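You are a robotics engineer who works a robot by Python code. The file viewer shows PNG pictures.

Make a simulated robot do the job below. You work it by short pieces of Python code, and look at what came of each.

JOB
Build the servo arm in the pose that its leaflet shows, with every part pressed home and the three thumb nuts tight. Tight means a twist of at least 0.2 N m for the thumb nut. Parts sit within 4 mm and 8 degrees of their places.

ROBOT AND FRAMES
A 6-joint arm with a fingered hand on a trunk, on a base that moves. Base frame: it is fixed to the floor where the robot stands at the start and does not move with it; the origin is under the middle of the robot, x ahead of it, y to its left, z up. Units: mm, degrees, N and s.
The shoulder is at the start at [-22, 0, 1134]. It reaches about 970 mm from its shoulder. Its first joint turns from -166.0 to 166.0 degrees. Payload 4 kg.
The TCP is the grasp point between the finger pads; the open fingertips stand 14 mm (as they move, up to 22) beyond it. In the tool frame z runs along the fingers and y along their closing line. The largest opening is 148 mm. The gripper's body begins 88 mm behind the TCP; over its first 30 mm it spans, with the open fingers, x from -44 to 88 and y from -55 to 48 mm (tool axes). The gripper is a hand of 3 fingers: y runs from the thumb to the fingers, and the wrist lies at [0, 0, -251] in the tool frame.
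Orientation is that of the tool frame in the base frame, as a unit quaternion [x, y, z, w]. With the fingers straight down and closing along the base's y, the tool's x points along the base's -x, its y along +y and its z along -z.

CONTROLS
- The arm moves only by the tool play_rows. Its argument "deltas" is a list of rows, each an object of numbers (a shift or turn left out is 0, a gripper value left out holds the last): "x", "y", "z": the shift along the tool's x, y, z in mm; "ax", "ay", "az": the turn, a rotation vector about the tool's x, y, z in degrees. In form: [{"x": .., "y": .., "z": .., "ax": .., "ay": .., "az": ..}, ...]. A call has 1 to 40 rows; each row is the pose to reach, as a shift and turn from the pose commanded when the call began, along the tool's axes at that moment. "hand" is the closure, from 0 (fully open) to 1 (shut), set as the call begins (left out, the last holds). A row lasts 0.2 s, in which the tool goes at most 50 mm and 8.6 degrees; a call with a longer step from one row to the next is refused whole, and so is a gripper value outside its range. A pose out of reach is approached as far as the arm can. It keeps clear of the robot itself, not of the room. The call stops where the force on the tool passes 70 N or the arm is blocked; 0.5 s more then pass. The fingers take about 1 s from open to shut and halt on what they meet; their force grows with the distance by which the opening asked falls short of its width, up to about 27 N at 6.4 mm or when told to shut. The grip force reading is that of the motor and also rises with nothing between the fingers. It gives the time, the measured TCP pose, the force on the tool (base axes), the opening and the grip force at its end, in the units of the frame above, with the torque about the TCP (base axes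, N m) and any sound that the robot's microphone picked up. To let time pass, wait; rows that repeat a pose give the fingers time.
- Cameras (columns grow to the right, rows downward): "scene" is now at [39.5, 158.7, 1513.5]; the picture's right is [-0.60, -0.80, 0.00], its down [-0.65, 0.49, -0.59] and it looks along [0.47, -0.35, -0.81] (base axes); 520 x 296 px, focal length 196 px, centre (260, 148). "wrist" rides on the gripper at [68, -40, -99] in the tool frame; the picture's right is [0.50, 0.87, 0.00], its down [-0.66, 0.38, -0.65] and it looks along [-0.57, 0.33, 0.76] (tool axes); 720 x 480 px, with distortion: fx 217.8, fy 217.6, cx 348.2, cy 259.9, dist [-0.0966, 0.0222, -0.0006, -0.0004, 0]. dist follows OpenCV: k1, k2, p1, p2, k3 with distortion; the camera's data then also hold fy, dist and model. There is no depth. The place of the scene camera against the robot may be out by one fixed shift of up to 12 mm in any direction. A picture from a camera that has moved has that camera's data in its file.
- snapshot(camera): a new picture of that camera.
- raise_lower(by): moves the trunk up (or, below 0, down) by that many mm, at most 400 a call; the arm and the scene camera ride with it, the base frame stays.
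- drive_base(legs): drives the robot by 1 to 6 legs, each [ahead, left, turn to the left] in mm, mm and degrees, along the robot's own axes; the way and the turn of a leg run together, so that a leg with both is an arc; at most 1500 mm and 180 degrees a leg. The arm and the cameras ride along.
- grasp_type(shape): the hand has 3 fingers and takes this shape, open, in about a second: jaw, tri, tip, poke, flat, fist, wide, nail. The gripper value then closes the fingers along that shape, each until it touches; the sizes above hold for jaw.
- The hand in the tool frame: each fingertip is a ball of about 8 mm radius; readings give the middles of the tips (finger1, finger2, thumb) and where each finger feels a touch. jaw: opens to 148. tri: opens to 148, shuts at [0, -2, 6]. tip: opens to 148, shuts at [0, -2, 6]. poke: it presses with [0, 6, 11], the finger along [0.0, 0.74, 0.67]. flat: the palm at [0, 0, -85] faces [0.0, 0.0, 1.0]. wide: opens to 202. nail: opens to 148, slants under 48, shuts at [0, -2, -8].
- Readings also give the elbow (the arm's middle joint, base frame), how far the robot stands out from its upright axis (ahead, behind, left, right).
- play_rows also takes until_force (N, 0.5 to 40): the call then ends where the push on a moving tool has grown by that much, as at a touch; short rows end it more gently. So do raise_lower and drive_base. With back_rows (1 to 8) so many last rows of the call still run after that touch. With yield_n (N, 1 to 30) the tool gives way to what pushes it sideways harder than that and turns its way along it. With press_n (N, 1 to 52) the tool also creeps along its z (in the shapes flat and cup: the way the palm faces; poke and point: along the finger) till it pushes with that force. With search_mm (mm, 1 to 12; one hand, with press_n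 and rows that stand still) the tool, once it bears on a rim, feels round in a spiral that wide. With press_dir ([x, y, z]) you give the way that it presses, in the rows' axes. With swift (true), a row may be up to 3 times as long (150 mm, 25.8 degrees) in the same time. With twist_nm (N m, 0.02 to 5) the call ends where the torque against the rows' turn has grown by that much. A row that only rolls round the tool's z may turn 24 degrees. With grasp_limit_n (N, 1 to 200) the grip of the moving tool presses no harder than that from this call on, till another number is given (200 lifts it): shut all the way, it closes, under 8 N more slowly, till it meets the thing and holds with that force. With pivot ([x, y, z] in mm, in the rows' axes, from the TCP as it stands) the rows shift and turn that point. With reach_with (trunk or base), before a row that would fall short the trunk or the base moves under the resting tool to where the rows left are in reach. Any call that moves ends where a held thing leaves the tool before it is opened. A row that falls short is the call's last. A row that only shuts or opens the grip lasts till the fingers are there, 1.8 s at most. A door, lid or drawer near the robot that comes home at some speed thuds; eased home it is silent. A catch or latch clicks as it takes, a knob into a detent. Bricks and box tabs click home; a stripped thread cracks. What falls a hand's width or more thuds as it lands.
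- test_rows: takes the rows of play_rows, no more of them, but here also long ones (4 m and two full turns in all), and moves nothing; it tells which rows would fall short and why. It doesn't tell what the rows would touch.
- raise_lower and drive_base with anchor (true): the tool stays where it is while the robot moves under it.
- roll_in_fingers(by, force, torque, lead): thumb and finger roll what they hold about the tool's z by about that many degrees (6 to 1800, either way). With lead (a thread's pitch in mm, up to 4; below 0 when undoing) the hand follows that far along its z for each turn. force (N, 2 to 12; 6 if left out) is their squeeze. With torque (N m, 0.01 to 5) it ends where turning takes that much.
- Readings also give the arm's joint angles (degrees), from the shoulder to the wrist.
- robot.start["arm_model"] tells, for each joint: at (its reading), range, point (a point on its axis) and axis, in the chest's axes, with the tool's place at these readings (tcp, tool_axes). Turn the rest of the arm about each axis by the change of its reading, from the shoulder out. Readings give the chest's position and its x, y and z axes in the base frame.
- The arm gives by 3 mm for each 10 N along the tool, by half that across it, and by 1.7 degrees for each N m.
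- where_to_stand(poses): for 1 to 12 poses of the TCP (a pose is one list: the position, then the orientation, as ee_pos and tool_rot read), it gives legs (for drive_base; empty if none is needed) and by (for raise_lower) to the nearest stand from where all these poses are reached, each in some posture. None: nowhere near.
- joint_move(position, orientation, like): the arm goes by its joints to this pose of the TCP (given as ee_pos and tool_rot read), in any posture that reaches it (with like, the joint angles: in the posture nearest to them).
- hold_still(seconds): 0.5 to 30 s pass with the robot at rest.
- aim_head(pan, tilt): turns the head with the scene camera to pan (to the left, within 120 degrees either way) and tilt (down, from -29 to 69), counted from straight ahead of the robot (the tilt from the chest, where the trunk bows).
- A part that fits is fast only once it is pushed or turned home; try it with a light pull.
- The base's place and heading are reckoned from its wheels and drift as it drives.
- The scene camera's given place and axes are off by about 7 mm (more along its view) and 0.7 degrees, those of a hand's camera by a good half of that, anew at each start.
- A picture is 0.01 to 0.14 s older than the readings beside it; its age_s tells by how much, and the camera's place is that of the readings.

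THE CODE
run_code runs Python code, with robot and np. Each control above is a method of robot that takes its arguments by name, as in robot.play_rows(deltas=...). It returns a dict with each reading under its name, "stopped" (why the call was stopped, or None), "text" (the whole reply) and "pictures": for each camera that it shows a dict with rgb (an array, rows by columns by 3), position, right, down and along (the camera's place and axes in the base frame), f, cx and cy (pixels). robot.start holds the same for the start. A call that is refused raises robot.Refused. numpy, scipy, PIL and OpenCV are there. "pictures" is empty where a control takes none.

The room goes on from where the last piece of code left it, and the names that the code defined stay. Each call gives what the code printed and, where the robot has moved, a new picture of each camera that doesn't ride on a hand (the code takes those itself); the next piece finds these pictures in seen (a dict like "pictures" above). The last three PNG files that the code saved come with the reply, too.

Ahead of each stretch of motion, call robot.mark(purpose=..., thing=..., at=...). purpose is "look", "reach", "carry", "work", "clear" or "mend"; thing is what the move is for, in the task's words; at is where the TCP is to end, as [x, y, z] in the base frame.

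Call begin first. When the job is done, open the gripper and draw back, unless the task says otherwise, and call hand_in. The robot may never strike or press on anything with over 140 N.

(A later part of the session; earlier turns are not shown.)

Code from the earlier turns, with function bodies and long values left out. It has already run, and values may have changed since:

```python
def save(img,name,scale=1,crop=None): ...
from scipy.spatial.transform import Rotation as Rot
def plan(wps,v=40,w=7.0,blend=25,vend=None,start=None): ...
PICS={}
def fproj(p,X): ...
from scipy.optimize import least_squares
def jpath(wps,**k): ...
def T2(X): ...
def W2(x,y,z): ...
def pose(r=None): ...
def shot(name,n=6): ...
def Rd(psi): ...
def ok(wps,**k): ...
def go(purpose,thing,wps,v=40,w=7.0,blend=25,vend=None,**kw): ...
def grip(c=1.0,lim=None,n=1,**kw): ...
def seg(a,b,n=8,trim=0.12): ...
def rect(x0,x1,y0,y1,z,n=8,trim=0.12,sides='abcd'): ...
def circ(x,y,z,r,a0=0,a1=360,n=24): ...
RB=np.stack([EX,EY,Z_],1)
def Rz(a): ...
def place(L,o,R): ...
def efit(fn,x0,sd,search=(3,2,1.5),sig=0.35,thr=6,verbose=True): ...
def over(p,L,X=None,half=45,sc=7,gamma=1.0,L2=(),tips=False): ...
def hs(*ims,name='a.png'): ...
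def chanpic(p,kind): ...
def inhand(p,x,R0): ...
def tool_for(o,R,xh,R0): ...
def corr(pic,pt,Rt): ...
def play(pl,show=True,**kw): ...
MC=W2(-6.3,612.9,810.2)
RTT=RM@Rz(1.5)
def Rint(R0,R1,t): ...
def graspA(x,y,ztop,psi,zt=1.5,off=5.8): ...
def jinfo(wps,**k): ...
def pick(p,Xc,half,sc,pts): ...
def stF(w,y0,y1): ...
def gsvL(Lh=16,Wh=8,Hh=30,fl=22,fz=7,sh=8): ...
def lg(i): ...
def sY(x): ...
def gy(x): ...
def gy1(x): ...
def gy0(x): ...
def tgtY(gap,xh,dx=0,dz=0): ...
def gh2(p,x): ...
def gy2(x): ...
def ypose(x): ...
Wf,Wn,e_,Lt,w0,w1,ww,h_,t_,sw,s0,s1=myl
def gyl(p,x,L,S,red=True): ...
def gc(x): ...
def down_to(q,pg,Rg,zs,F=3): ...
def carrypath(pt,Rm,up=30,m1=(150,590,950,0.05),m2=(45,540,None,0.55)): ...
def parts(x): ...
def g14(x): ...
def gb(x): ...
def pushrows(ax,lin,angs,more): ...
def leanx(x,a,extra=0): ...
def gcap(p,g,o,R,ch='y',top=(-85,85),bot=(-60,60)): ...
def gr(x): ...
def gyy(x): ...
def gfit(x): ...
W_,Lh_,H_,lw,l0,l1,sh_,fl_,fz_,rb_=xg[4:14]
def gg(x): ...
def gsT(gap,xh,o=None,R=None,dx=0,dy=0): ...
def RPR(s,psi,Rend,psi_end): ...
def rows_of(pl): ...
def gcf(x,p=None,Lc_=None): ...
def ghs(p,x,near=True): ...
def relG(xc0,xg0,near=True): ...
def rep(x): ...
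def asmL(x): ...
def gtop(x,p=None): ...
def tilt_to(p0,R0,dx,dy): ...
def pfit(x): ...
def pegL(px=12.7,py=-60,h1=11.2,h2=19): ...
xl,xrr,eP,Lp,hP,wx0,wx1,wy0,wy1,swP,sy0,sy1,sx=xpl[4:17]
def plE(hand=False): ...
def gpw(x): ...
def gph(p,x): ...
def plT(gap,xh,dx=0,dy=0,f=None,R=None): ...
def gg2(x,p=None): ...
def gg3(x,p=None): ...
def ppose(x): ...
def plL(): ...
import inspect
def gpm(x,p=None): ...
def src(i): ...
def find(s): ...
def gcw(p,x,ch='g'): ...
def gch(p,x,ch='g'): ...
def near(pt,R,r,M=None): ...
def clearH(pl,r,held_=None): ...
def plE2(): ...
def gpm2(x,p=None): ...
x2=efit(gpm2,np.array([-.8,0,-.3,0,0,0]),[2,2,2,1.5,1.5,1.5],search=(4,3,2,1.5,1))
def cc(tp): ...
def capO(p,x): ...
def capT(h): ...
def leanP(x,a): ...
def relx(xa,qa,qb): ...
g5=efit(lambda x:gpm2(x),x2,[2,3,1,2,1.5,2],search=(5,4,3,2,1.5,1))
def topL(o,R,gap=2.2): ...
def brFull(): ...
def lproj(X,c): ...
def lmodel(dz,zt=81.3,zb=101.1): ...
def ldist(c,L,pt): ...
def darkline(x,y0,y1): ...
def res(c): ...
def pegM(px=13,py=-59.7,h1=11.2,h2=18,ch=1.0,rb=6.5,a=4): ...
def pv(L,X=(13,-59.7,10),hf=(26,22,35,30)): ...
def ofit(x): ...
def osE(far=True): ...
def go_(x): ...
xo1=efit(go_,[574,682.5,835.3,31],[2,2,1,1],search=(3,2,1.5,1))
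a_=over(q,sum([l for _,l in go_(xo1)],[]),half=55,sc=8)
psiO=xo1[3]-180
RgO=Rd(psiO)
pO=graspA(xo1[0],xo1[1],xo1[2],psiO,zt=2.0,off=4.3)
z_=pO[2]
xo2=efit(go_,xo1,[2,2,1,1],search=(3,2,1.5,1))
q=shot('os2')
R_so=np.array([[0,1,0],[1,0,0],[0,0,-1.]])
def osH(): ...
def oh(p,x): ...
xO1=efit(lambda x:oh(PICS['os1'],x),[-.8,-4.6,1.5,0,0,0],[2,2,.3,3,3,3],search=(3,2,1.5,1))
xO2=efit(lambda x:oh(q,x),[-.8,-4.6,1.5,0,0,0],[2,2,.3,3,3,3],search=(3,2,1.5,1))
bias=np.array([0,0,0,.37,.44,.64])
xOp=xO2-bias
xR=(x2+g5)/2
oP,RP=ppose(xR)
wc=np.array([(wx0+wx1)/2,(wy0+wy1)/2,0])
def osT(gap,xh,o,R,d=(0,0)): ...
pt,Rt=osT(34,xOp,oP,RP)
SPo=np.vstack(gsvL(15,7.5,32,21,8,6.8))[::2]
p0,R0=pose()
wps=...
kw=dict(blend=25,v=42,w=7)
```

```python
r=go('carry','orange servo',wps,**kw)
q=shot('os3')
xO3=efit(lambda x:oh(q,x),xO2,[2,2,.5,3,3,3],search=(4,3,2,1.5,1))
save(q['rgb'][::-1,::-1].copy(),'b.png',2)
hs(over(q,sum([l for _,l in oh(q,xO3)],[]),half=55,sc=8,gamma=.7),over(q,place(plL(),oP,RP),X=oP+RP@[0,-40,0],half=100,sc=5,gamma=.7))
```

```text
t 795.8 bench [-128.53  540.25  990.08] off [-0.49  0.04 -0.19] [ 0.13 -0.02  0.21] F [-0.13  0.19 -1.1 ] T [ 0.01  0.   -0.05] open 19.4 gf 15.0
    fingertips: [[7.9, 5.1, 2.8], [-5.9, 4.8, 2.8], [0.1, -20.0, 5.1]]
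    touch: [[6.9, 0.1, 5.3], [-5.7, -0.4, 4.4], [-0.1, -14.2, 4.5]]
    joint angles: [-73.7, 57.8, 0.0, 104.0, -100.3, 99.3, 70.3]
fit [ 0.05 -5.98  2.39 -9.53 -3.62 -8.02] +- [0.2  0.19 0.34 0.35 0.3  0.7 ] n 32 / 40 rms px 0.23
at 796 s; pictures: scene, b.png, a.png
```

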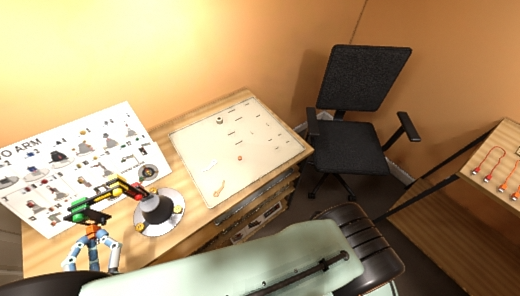

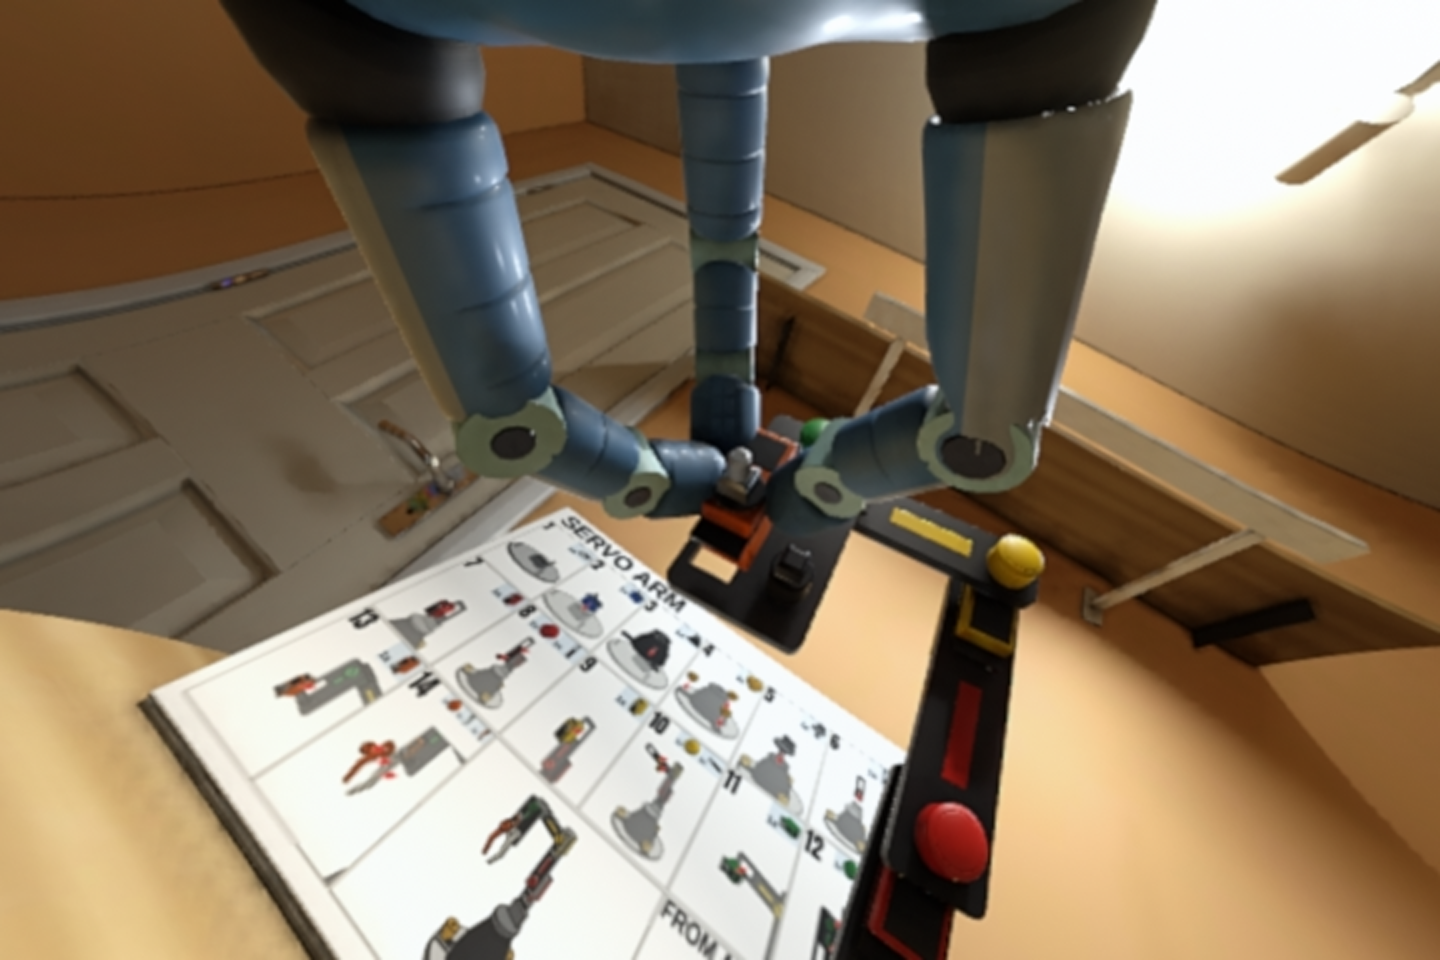

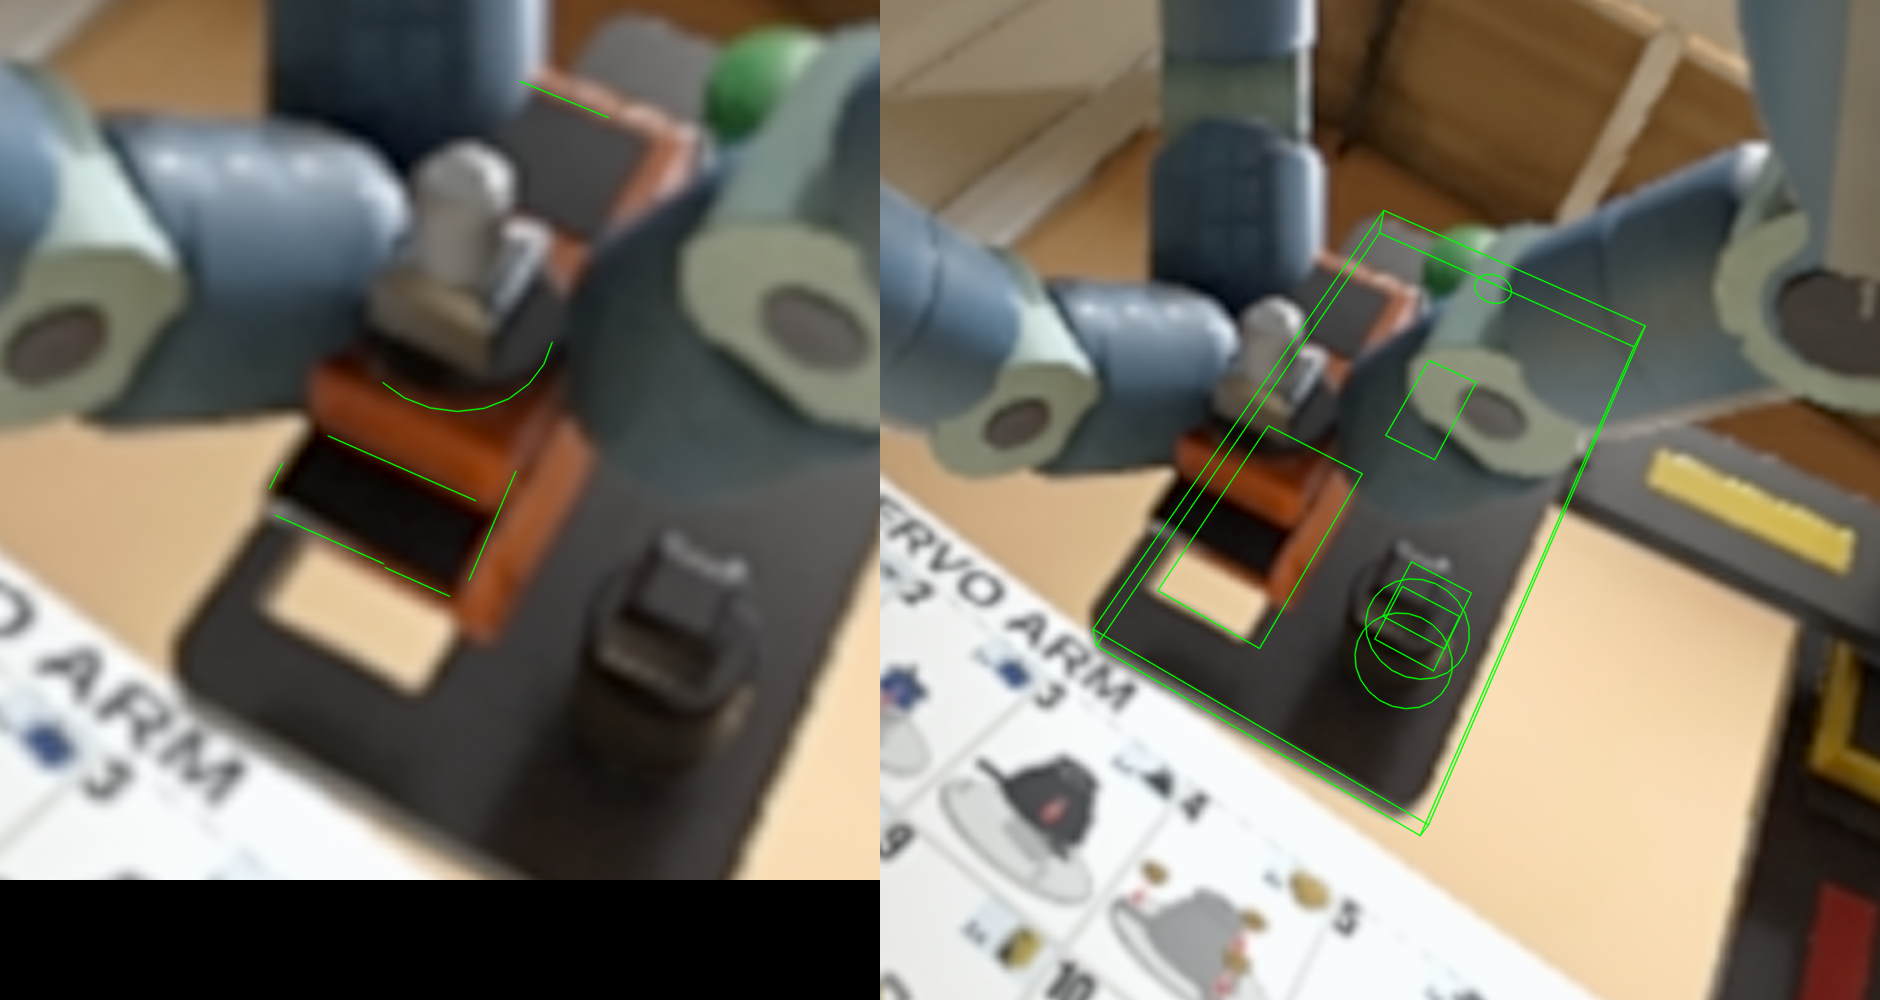

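```python
def osH():
    L=[seg((-W_,5,-H_),(-W_,13,-H_),7,0),seg((-6,Lh_,-fz_+.3),(5,Lh_,-fz_+.3),6,0),circ(0,sh_,.3,rb_,70,150,7),seg((-4,l0,.3),(3,l0,.3),5,0),seg((-6.8,Lh_,-H_),(-4.5,Lh_,-H_),4,0),seg((-lw,l0+1.5,.3),(-lw,l1-1.5,.3),6,0),seg((-W_,Lh_+1,-fz_-1),(-W_,fl_-1,-fz_-1),4,0),seg((W_,Lh_,-2),(W_,Lh_,-6.5),4,0)]
    return L,[seg((W_-.4,Lh_+1.5,-fz_),(W_-.4,fl_-2,-fz_),3,0)]
xO1=efit(lambda x:oh(PICS['os1'],x),[-.8,-4.6,1.5,0,0,0],[2,2,.3,3,3,3],search=(3,2,1.5,1))
xO2=efit(lambda x:oh(PICS['os2'],x),[-.3,-5.3,1.5,-3,0,0],[2,2,.3,3,3,3],search=(3,2,1.5,1))
xO3=efit(lambda x:oh(q,x),[0,-7.3,1.5,-4,0,0],[2,2,.3,3,3,3],search=(3,2,1.5,1))
def plE3():
    return [seg((xl,-73,-.3),(xl,-64,-.3),6,0),seg((xrr,-73,-5.7),(xrr,-30,-5.7),14,0),seg((-19,-Lp,-5.7),(19,-Lp,-5.7),12,0),
       seg((wx0+3,wy0,0),(wx1-2,wy0,0),6,0),seg((wx1,wy0+1.5,0),(wx1,wy0+7,0),4,0),seg((wx0,wy0+3,-6),(wx0,wy0+8,-6),4,0),seg((xl,1,-.3),(xl,7,-.3),3,0)]
def gp3(x,p=None):
    p=q if p is None else p
    o,R=ppose(x); oy=o+R@[88.25,0,-17.2]; Ry=R@Rz(90)
    return [(p,place(plE3(),o,R)),(chanpic(p,'y'),place(stF(sw,s0,s1),oy,Ry))]
print(RP.T@(q['position']-oP))
xP3_=efit(gp3,xR+[-.8,0,1.3,0,0,0],[2,2,2,1.5,1,1.5],search=(4,3,2,1.5,1))
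o,R=ppose(xP3_); print(RTT.T@(o-MC),Rot.from_matrix(RTT.T@R).as_euler('xyz',degrees=True))
hs(over(q,sum([l for _,l in oh(q,xO3)],[]),half=50,sc=9,gamma=.6),over(q,sum([l for _,l in gp3(xP3_)],[])+place(pegM(12.5,-59.5,11.2,17.3),o,R),X=oP+RP@[15,-40,0],half=100,sc=5,gamma=.7))
```

```text
fit [-0.76 -4.66  1.59 -0.22  0.27 -0.09] +- [0.15 0.11 0.29 0.26 0.33 0.33] n 42 / 46 rms px 0.2
fit [-0.47 -5.39  1.74 -4.27  1.26 -2.23] +- [0.13 0.1  0.23 0.26 0.31 0.33] n 42 / 46 rms px 0.17
fit [ 0.26 -8.71  1.63 -3.34 -0.53  1.16] +- [0.14 0.12 0.24 0.27 0.34 0.38] n 38 / 46 rms px 0.19
[  15.83 -116.87  140.63]
fit [-2.91 -0.86 -1.08  0.22 -0.73  0.33] +- [0.13 0.4  0.14 0.37 0.11 0.4 ] n 77 / 81 rms px 0.2
[-102.77  -41.17  236.6 ] [92.99 -4.2  -1.91]
at 796 s; pictures: a.png
```

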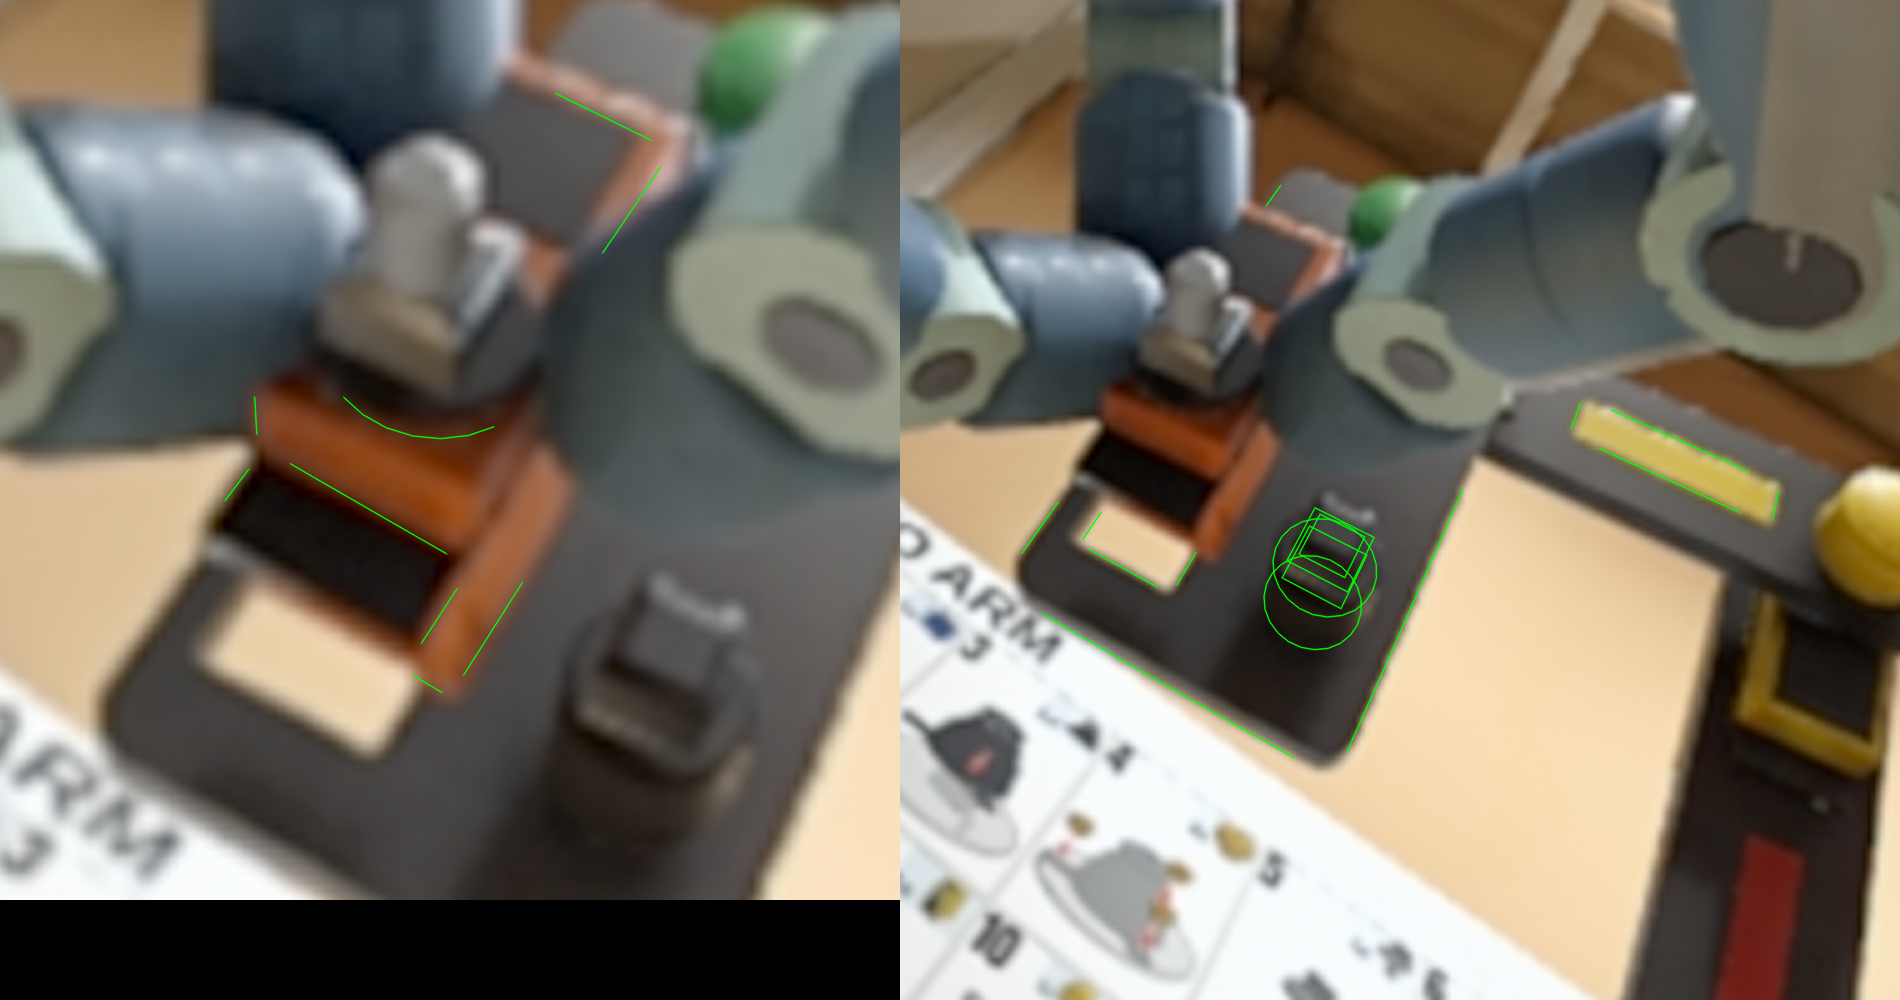

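```python
Xc=np.vstack(sum([l for _,l in oh(q,xO3)],[])).mean(0)
uv=pick(q,Xc,50,9,[(625,133),(567,243),(257,388),(257,452),(415,635),(218,530),(455,697),(427,178)])
Pm=np.array([(-lw,l0,.3),(-lw,l1,.3),(W_,Lh_,-.5),(W_,Lh_,-fz_),(-W_,fl_,-fz_),(W_,fl_,-fz_),(-W_,Lh_,-H_),(0,sh_,14)])
def f(x):
    o,R=inhand(q,x,R_so); return np.r_[(fproj(q,o+Pm@R.T)-uv).ravel()/.7,(x[2]-1.5)/.7]
z=least_squares(f,[0,-7,1.5,-4,0,0]); print(z.x,z.fun.round(1)); xm=z.x
xO3=efit(lambda x:oh(q,x),xm,[1,1,.3,2,2,2],search=(1.5,1.5,1,1))
def plE3():
    return [seg((xl,-73,-.3),(xl,-64,-.3),6,0),seg((xrr,-73,-.3),(xrr,-30,-.3),14,0),seg((-19,-Lp,-5.7),(19,-Lp,-5.7),12,0),
       seg((wx0+3,wy0,0),(wx1-2,wy0,0),6,0),seg((wx1,wy0+1.5,0),(wx1,wy0+7,0),4,0),seg((wx0,wy0+3,-6),(wx0,wy0+8,-6),4,0),seg((xl,1,-.3),(xl,7,-.3),3,0)]
xP3_=efit(gp3,xP3_,[2,2,2,1.5,1,1.5],search=(3,2,1.5,1))
o,R=ppose(xP3_); print(RTT.T@(o-MC),Rot.from_matrix(RTT.T@R).as_euler('xyz',degrees=True))
oo,Ro=inhand(q,xO3,R_so)
hs(over(q,sum([l for _,l in oh(q,xO3)],[]),X=Xc,half=50,sc=9,gamma=.6,L2=place([circ(0,sh_,14,2.6),circ(0,sh_,7,3)],oo,Ro)),over(q,sum([l for _,l in gp3(xP3_)],[])+place(pegM(12.5,-59.5,11.2,17.3),o,R),X=oP+RP@[5,-55,0],half=55,sc=9,gamma=.6))
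```

```text
[-0.45 -6.76  2.47 -1.46  1.29 -4.45] [-1.2  0.8 -0.  -0.8  1.5  0.5  0.7 -0.2 -2.2 -0.   2.3 -0.3 -0.6  0.4 -0.5  0.2  1.4]
fit [-0.21 -7.18  2.24 -1.54  0.85 -2.53] +- [0.14 0.11 0.24 0.28 0.37 0.32] n 39 / 46 rms px 0.2
fit [-3.09 -0.28 -0.99 -0.08 -0.76 -0.21] +- [0.11 0.34 0.13 0.37 0.11 0.35] n 76 / 81 rms px 0.19
[-102.95  -40.59  236.7 ] [92.69 -4.23 -2.43]
at 796 s; pictures: a.png
```

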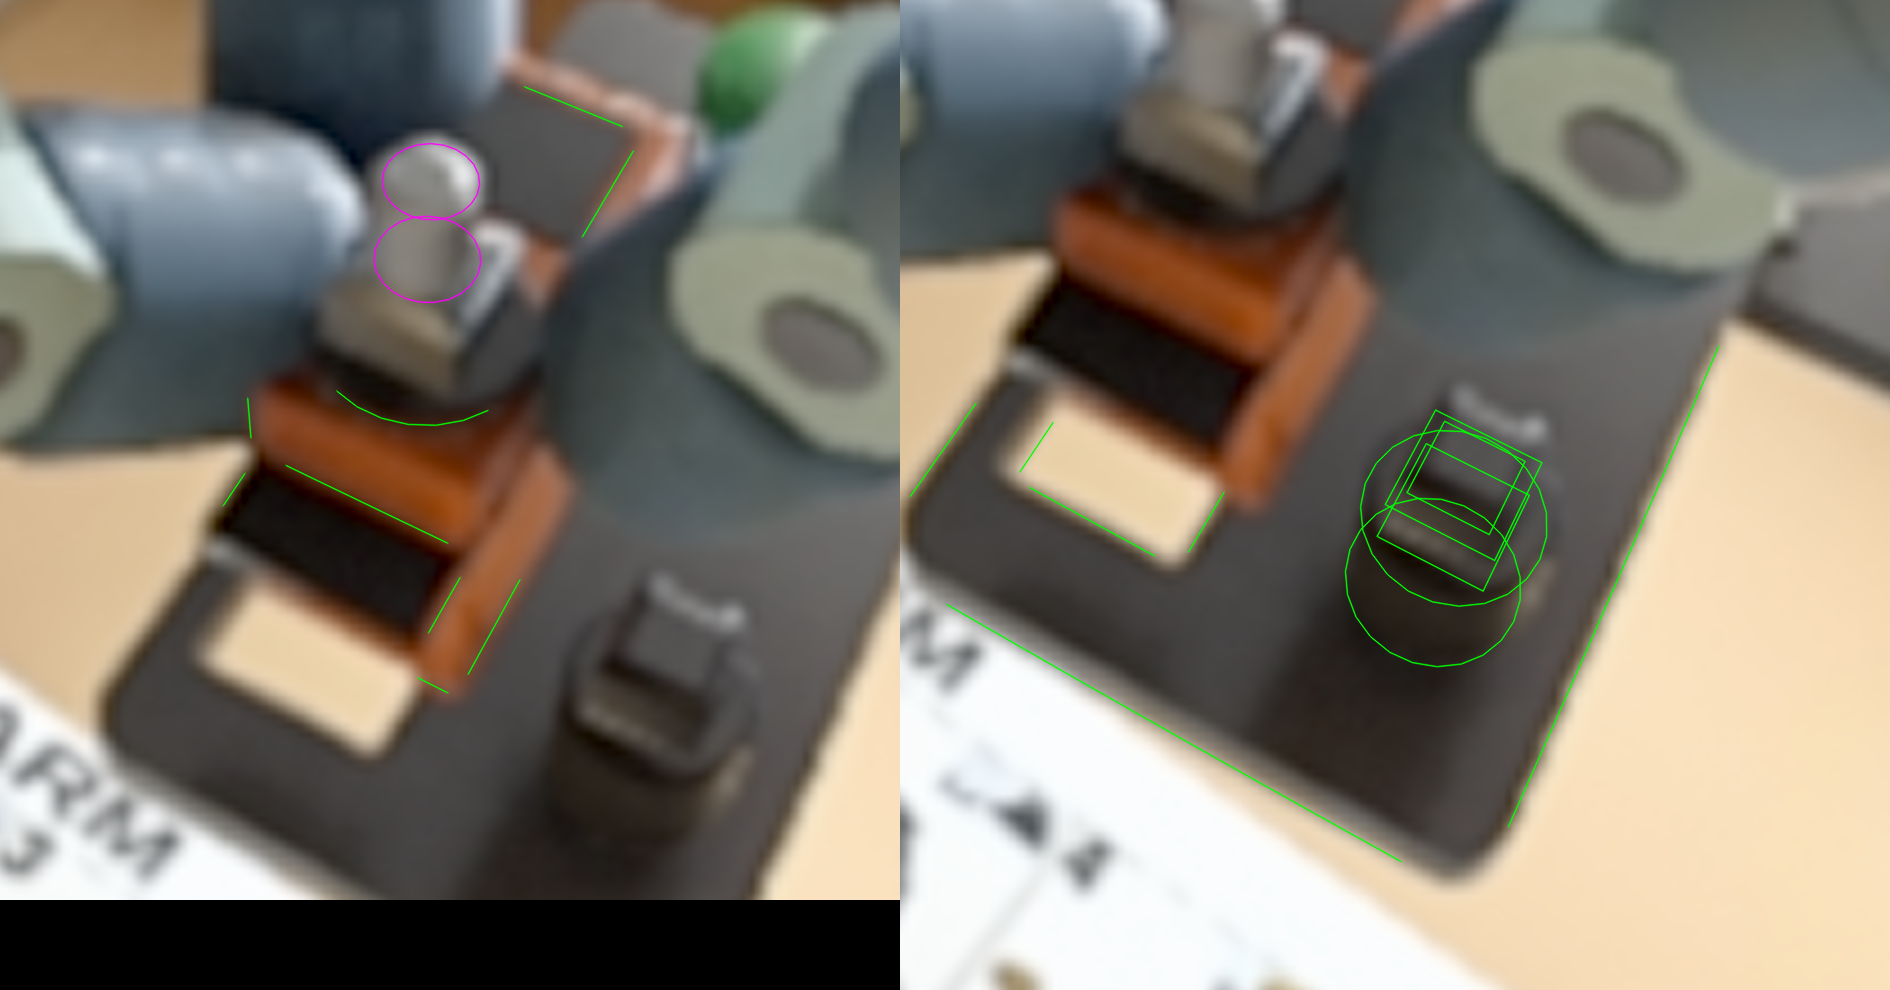

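```python
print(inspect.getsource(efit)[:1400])
def oh2(p,x):
    o,R=inhand(p,x,R_so); L,F=osH()
    L2_=[L[0],L[1],L[3],L[5],L[6],L[7],seg((-4,fl_,-fz_),(6,fl_,-fz_),6,0),circ(0,sh_,13.3,2.9,230,330,7)]
    return [(p,place(L2_+F,o,R)),(chanpic(p,'o'),place([L[0],L[4],L[2]],o,R))]
xs2=[efit(lambda x:oh2(PICS[k],x),x_,[1,1,.3,2,2,2],search=(1.5,1.5,1,1)) for k,x_ in (('os1',xO1),('os2',xO2),('os3',xO3))]
hs(*[over(PICS[k],sum([l for _,l in oh2(PICS[k],x_)],[]),half=48,sc=6.8,gamma=.6) for k,x_ in zip(('os1','os2','os3'),xs2)])
```

```text
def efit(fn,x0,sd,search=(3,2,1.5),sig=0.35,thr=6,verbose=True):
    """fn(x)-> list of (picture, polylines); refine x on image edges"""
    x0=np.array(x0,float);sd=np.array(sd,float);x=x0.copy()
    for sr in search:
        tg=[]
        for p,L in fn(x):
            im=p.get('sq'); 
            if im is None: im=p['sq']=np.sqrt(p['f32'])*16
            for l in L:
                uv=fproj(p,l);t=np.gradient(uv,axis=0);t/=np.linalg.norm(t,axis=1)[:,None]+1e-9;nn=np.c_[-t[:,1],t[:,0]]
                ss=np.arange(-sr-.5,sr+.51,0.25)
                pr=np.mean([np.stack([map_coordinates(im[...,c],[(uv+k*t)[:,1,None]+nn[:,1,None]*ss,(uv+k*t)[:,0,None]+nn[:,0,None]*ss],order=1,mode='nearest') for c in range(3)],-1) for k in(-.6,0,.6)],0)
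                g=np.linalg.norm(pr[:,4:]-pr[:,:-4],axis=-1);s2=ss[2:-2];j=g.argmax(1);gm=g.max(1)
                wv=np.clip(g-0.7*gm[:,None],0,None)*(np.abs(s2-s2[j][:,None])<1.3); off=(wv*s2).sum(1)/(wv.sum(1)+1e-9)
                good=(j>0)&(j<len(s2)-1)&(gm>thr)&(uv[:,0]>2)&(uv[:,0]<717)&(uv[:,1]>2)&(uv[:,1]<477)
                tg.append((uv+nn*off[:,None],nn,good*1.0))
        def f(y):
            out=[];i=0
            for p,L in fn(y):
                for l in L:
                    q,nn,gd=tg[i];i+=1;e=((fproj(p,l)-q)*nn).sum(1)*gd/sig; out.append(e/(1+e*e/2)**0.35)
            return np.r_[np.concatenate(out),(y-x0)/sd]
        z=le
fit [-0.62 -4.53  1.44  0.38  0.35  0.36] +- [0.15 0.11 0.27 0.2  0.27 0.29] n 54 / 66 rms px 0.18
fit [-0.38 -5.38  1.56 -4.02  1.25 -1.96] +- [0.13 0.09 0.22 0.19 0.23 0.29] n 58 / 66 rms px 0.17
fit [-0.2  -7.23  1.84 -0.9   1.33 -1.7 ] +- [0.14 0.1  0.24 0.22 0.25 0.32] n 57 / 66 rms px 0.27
at 796 s; pictures: a.png
```

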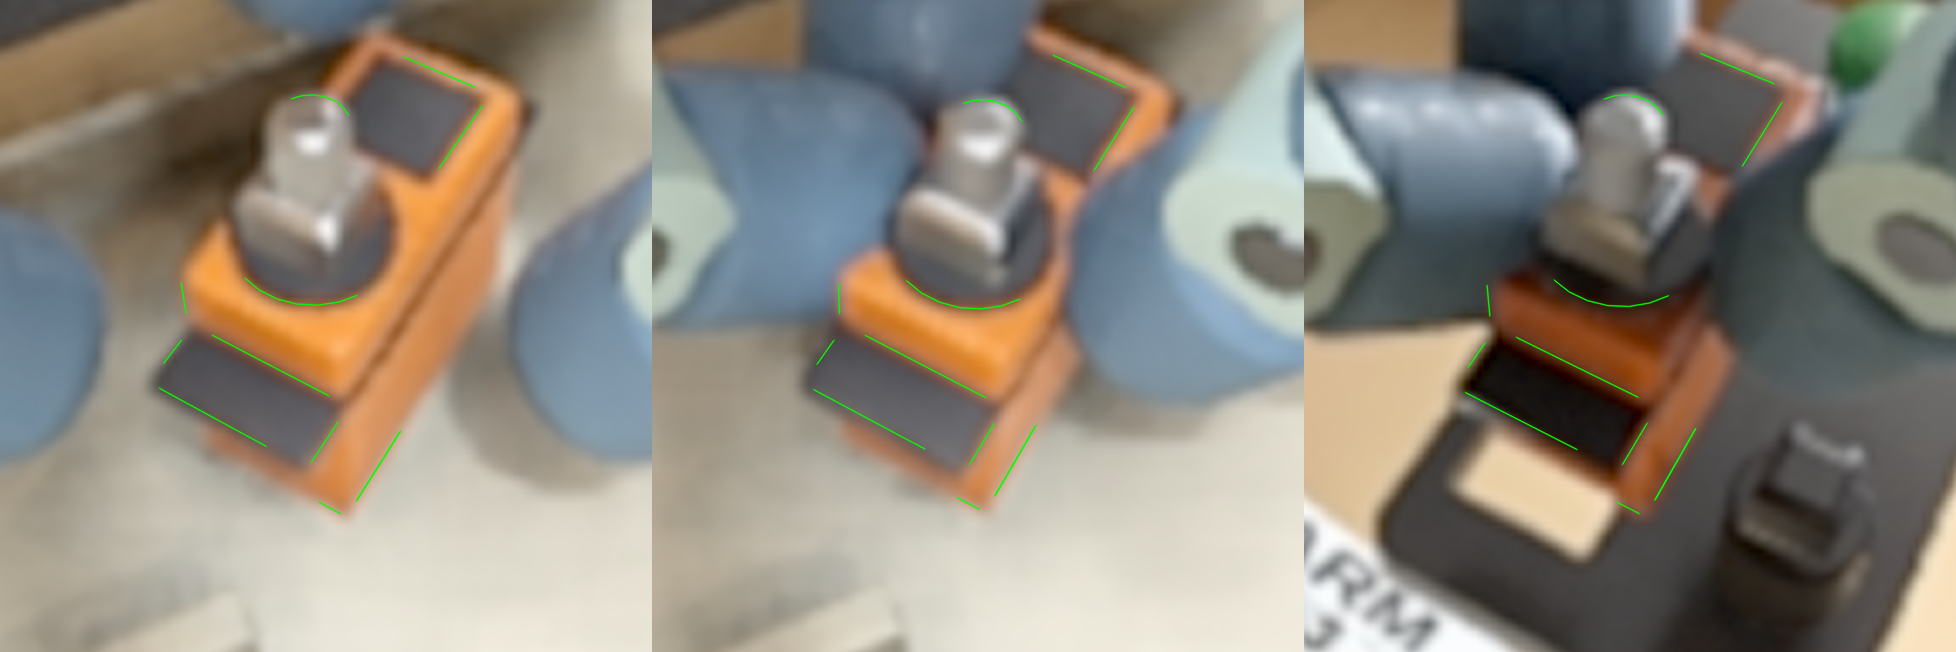

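```python
xOh=np.array([-.2,-7.2,1.95,-1.5,.8,-2.3])
xW=xP3_.copy(); xW[5]=0.3; xW[3]=0.3
oW,RW=ppose(xP3_); oWc=oW+RW@wc; RW=ppose(xW)[1]; oW=oWc-RW@wc
pt,Rt=corr(q,*osT(24.5,xOh,oW,RW)); p0,R0=pose(); print(T2(pt-p0),Rot.from_matrix(Rt@R0.T).as_rotvec(degrees=True))
pm=pt-Rt[:,2]*5
r=play([((p0+pm)/2,Rint(R0,Rt,.5)),(pm,Rt),(pt-Rt[:,2]*1.8,Rt),(pt,Rt)])
q=shot('os4')
xO4=efit(lambda x:oh2(q,x),xs2[2],[1,1,.3,2,2,2],search=(1.5,1.5,1,1))
def plE3():
    return [seg((xl,-73,-.3),(xl,-66,-.3),5,0),seg((xrr,-73,-.3),(xrr,-36,-.3),14,0),seg((-19,-Lp,-5.7),(19,-Lp,-5.7),12,0),
       seg((wx0+3,wy0,0),(wx1-2,wy0,0),6,0),seg((wx1,wy0+.8,0),(wx1,wy0+2.5,0),3,0)]
xP4_=efit(gp3,xP3_,[1.5,1,1.5,1,.7,1],search=(3,2,1.5,1))
def relO(xP,xO):
    o,R=ppose(xP); oo,Ro=inhand(q,xO,R_so); print(RTT.T@(o-MC),Rot.from_matrix(RTT.T@R).as_euler('xyz',degrees=True))
    print('top',R.T@(oo-o)-wc,'foot',R.T@(oo+Ro@[0,0,-29]-o)-wc,Rot.from_matrix(R.T@Ro@Rz(180)).as_rotvec(degrees=True))
    hs(over(q,sum([l for _,l in oh2(q,xO)],[]),X=oo+Ro@[0,10,-20],half=45,sc=10,gamma=.6,L2=place(rect(wx0,wx1,wy0,wy1,0,2,0),o,R)),over(q,sum([l for _,l in gp3(xP)],[])+place(pegM(12.5,-59.5,11.2,17.3),o,R),X=o+R@[15,-50,0],half=110,sc=4.5,gamma=.6))
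relO(xP4_,xO4)
```

```text
[-3.8   9.78  0.75] [1.02 0.8  1.16]
t 797.1 bench [-132.06  549.73  990.27] off [-0.22 -0.26 -0.75] [-0.22 -0.03 -0.21] F [0.5  0.07 0.6 ] T [ 0.01  0.   -0.03] open 19.4 gf 14.6
    fingertips: [[7.9, 5.1, 2.8], [-5.9, 4.8, 2.8], [0.1, -20.0, 5.1]]
    touch: [[6.8, -0.3, 4.4], [-6.3, 0.5, 4.8], [-0.3, -14.7, 5.2]]
    joint angles: [-72.8, 57.0, 0.0, 103.9, -101.6, 97.3, 70.1]
fit [ 0.23 -7.41  1.6  -2.53  0.25 -2.29] +- [0.13 0.09 0.25 0.25 0.3  0.31] n 48 / 66 rms px 0.25
fit [-2.81  0.48 -1.52 -0.17 -0.87 -0.21] +- [0.11 0.32 0.12 0.32 0.09 0.31] n 72 / 72 rms px 0.18
[-102.67  -39.83  236.16] [92.6  -4.34 -2.42]
top [-0.14 -0.78 35.8 ] foot [-0.72 -0.41  6.81] [ 0.73  1.15 -0.09]
at 797 s; pictures: scene, a.png
```

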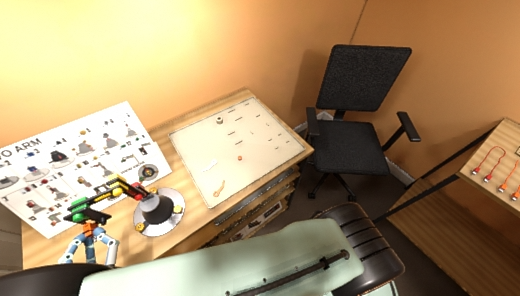

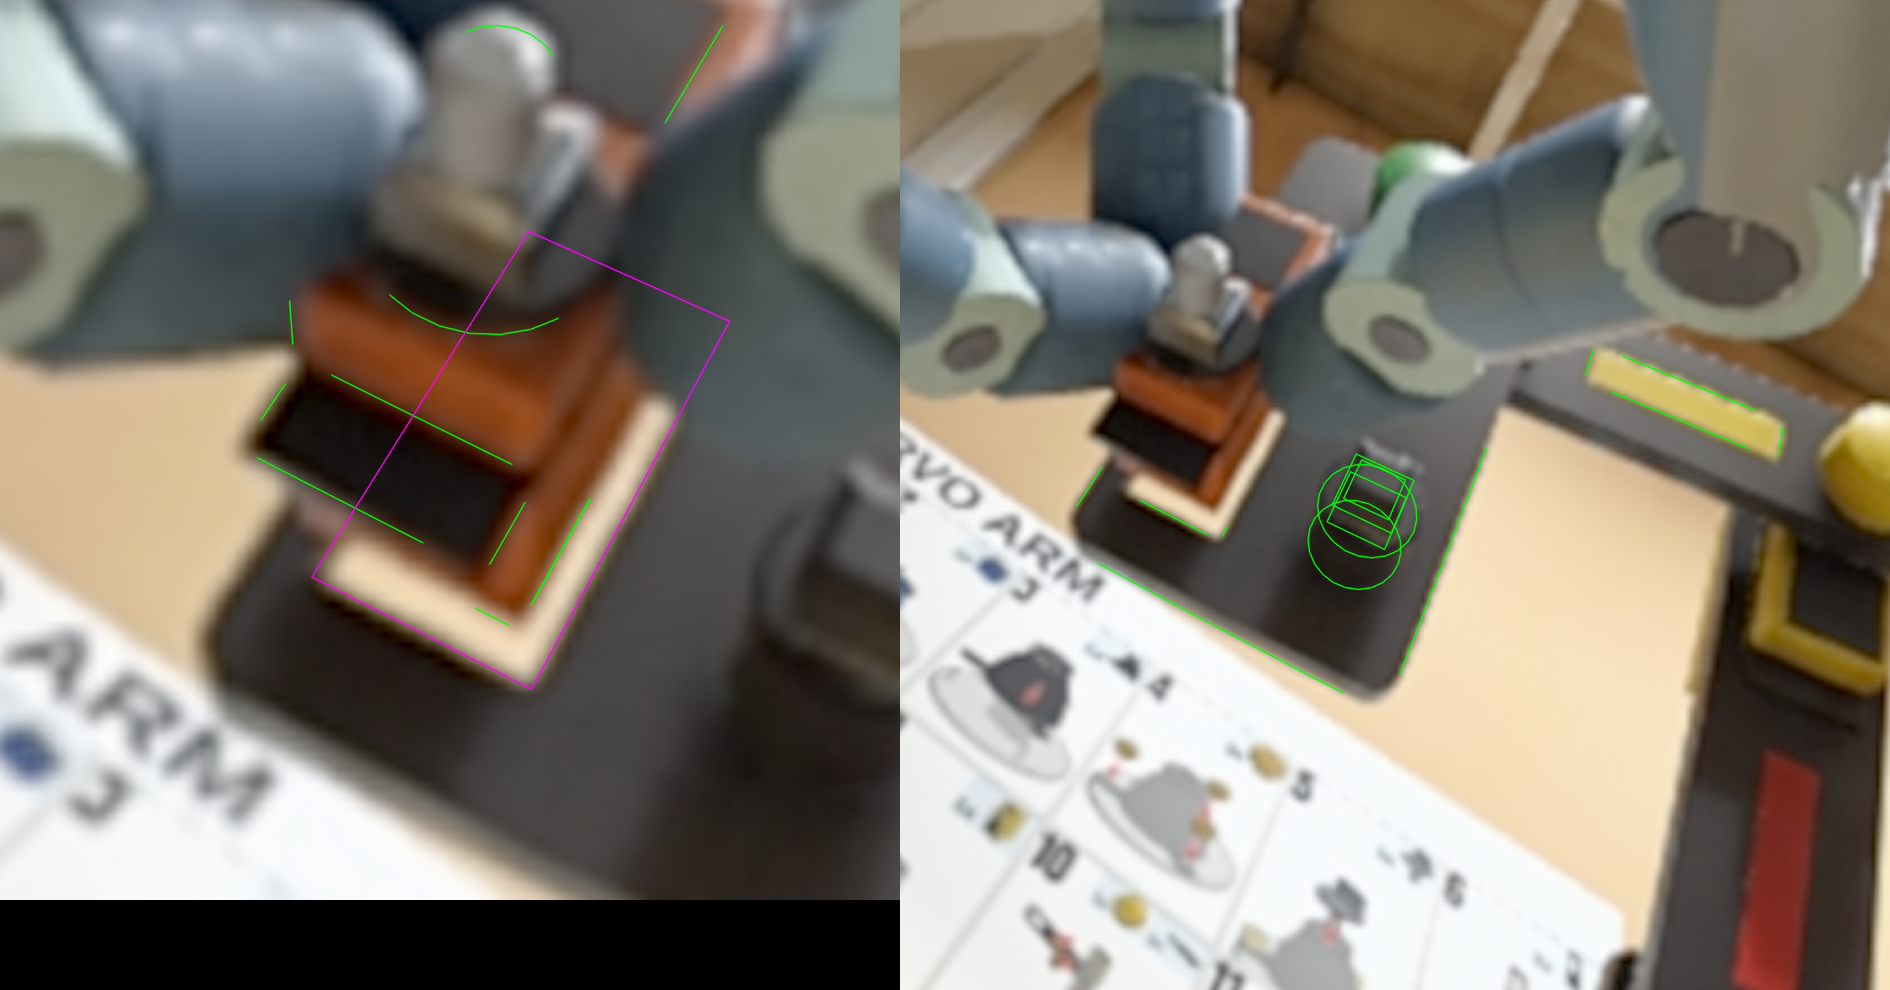

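```python
o4,R4=ppose(xP4_); ax=-RW[:,2]; p0,R0=pose(); lat=RW@[0.8,0.2,0]
r=play([(p0+lat+ax*s,R0) for s in (1.5,3.5,5.5,7)],until_force=2)
q=shot('os5')
xO5=efit(lambda x:oh2(q,x),xO4,[1,1,.3,2,2,2],search=(1.5,1.5,1,1))
def plE3():
    return [seg((xl,-74,-.3),(xl,-69,-.3),4,0),seg((xrr,-73,-.3),(xrr,-40,-.3),14,0),seg((-19,-Lp,-5.7),(19,-Lp,-5.7),12,0)]
xP5_=efit(gp3,xP4_,[1.5,2,1.,1,.7,1],search=(4,3,2,1.5,1))
relO(xP5_,xO5)
```

```text
t 798.2 bench [-131.16  555.74  991.43] off [-0.93 -1.08 -0.22] [-0.22  0.04 -0.16] F [-0.4  -0.05  0.2 ] T [-0.01 -0.03  0.02] open 19.4 gf 15.3
    fingertips: [[7.9, 5.1, 2.8], [-5.9, 4.8, 2.8], [0.1, -20.0, 5.1]]
    touch: [[7.3, 0.3, 5.0], [-5.9, 0.1, 5.0], [-0.5, -14.6, 5.1]]
    joint angles: [-72.1, 56.8, 0.0, 103.8, -102.3, 97.0, 69.9]
fit [ 0.16 -7.46  1.28 -1.09  0.59 -2.  ] +- [0.13 0.09 0.22 0.24 0.3  0.3 ] n 55 / 66 rms px 0.27
fit [-2.96  0.59 -1.04 -0.74 -0.94 -0.48] +- [0.12 0.33 0.13 0.32 0.1  0.32] n 55 / 62 rms px 0.13
[-102.82  -39.72  236.65] [92.04 -4.44 -2.66]
top [ 0.33 -0.6  29.23] foot [ 0.35 -0.13  0.23] [ 0.93 -0.04 -0.55]
at 798 s; pictures: scene, a.png
```

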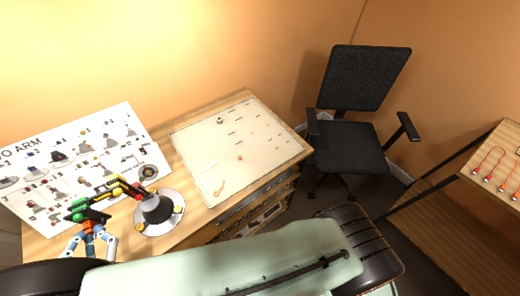

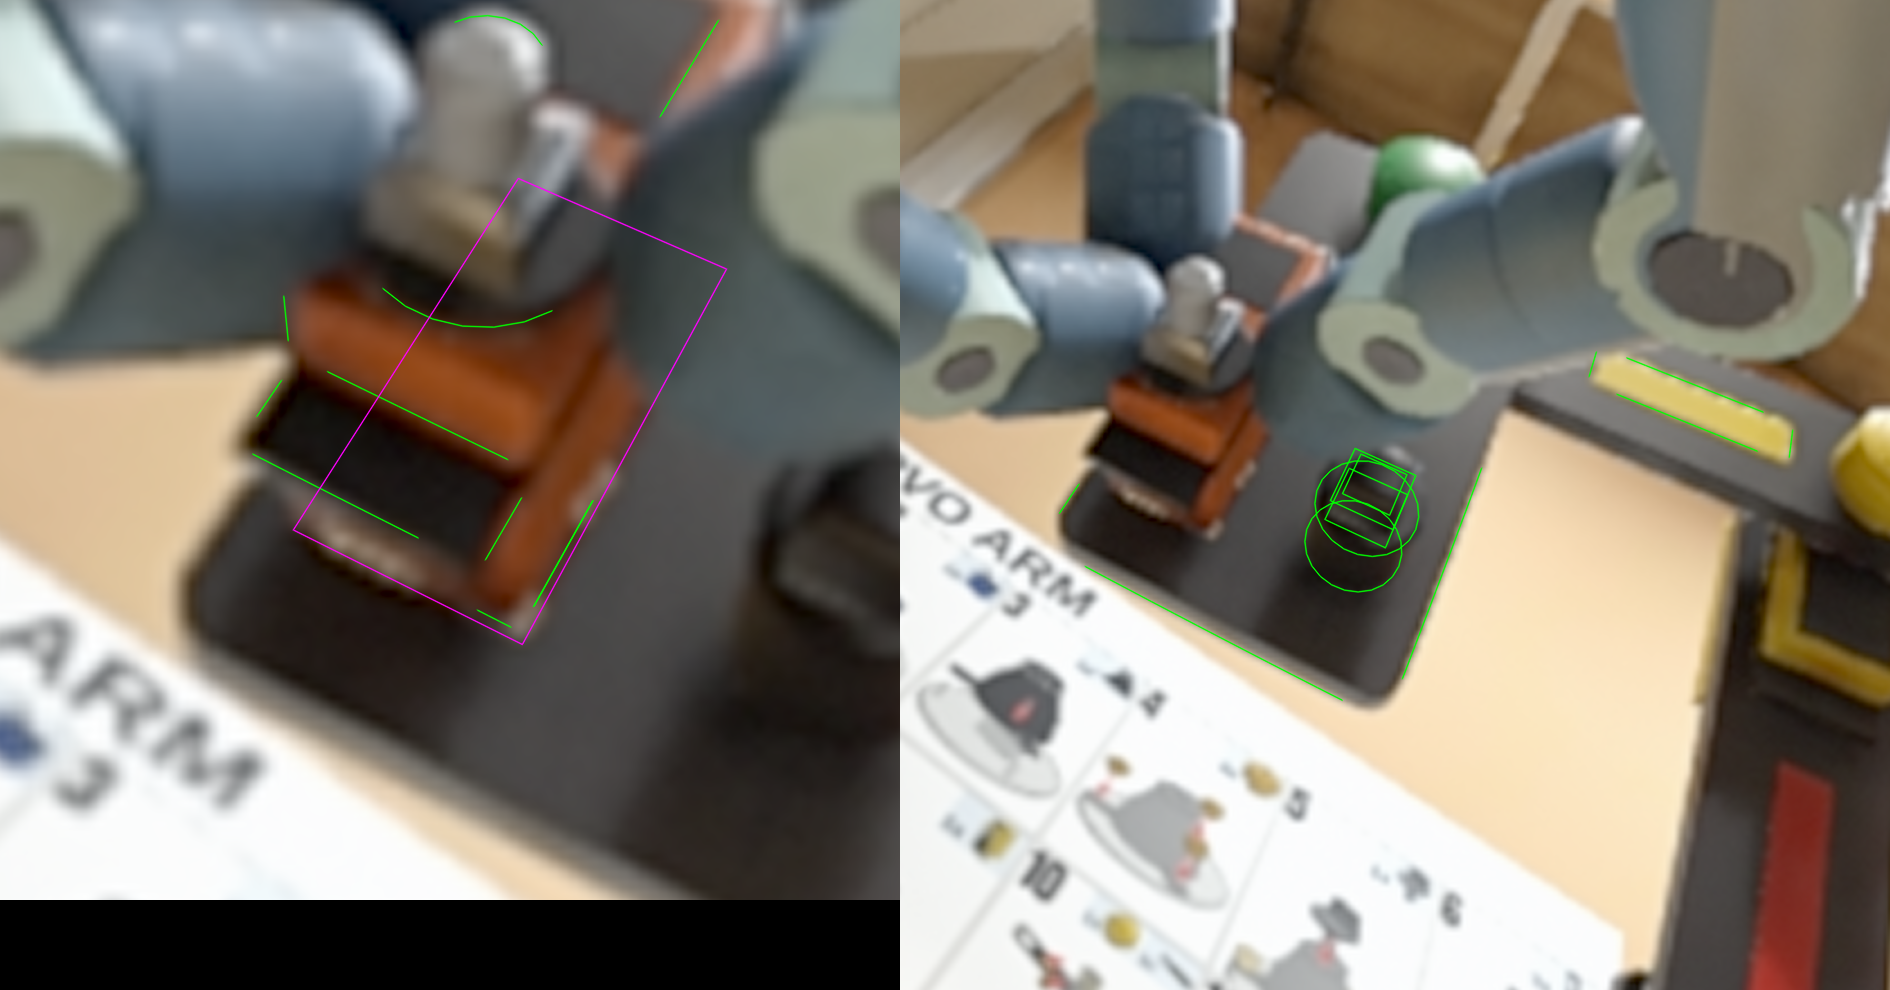

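```python
p0,R0=pose(); lat=RW@[-0.1,0.1,0]
r=play([(p0+lat+ax*s,R0) for s in (1.5,3.2,5,6.8,8.5)],until_force=2)
q=shot('os6')
def oh2(p,x):
    o,R=inhand(p,x,R_so); L,F=osH()
    return [(p,place([L[1],L[3],L[5],L[6],L[7],seg((-4,fl_,-fz_),(6,fl_,-fz_),6,0),circ(0,sh_,13.3,2.9,230,330,7)]+F,o,R)),(chanpic(p,'o'),place([L[2]],o,R))]
xO6=efit(lambda x:oh2(q,x),xO5,[1,1,.3,1,1,1],search=(1.5,1.5,1,1))
xP6_=efit(gp3,xP5_,[1.5,3,1.,1,.7,1],search=(6,5,4,3,2,1.5,1))
relO(xP6_,xO6)
```

```text
t 799.5 bench [-130.17  564.07  991.92] off [-0.84 -1.19 -0.28] [-0.13 -0.   -0.12] F [-0.77 -0.3  -0.4 ] T [ 0.   -0.01 -0.01] open 19.4 gf 15.6
    fingertips: [[7.9, 5.1, 2.8], [-5.9, 4.8, 2.8], [0.1, -20.0, 5.1]]
    touch: [[7.1, 0.4, 4.7], [-6.0, 0.3, 4.3], [-0.6, -16.1, 5.3]]
    joint angles: [-71.1, 56.7, 0.0, 103.6, -103.3, 96.7, 69.7]
fit [ 0.37 -7.42  0.96 -1.48  1.05 -1.46] +- [0.13 0.09 0.22 0.52 0.31 0.33] n 38 / 48 rms px 0.23
fit [-2.54  0.89 -0.3  -0.68 -0.83 -0.56] +- [0.11 0.33 0.12 0.32 0.09 0.31] n 52 / 62 rms px 0.1
[-102.39  -39.42  237.38] [92.09 -4.33 -2.74]
top [ 0.2  -1.05 21.86] foot [-0.04 -0.79 -7.13] [ 0.5   0.48 -0.97]
at 800 s; pictures: scene, a.png
```

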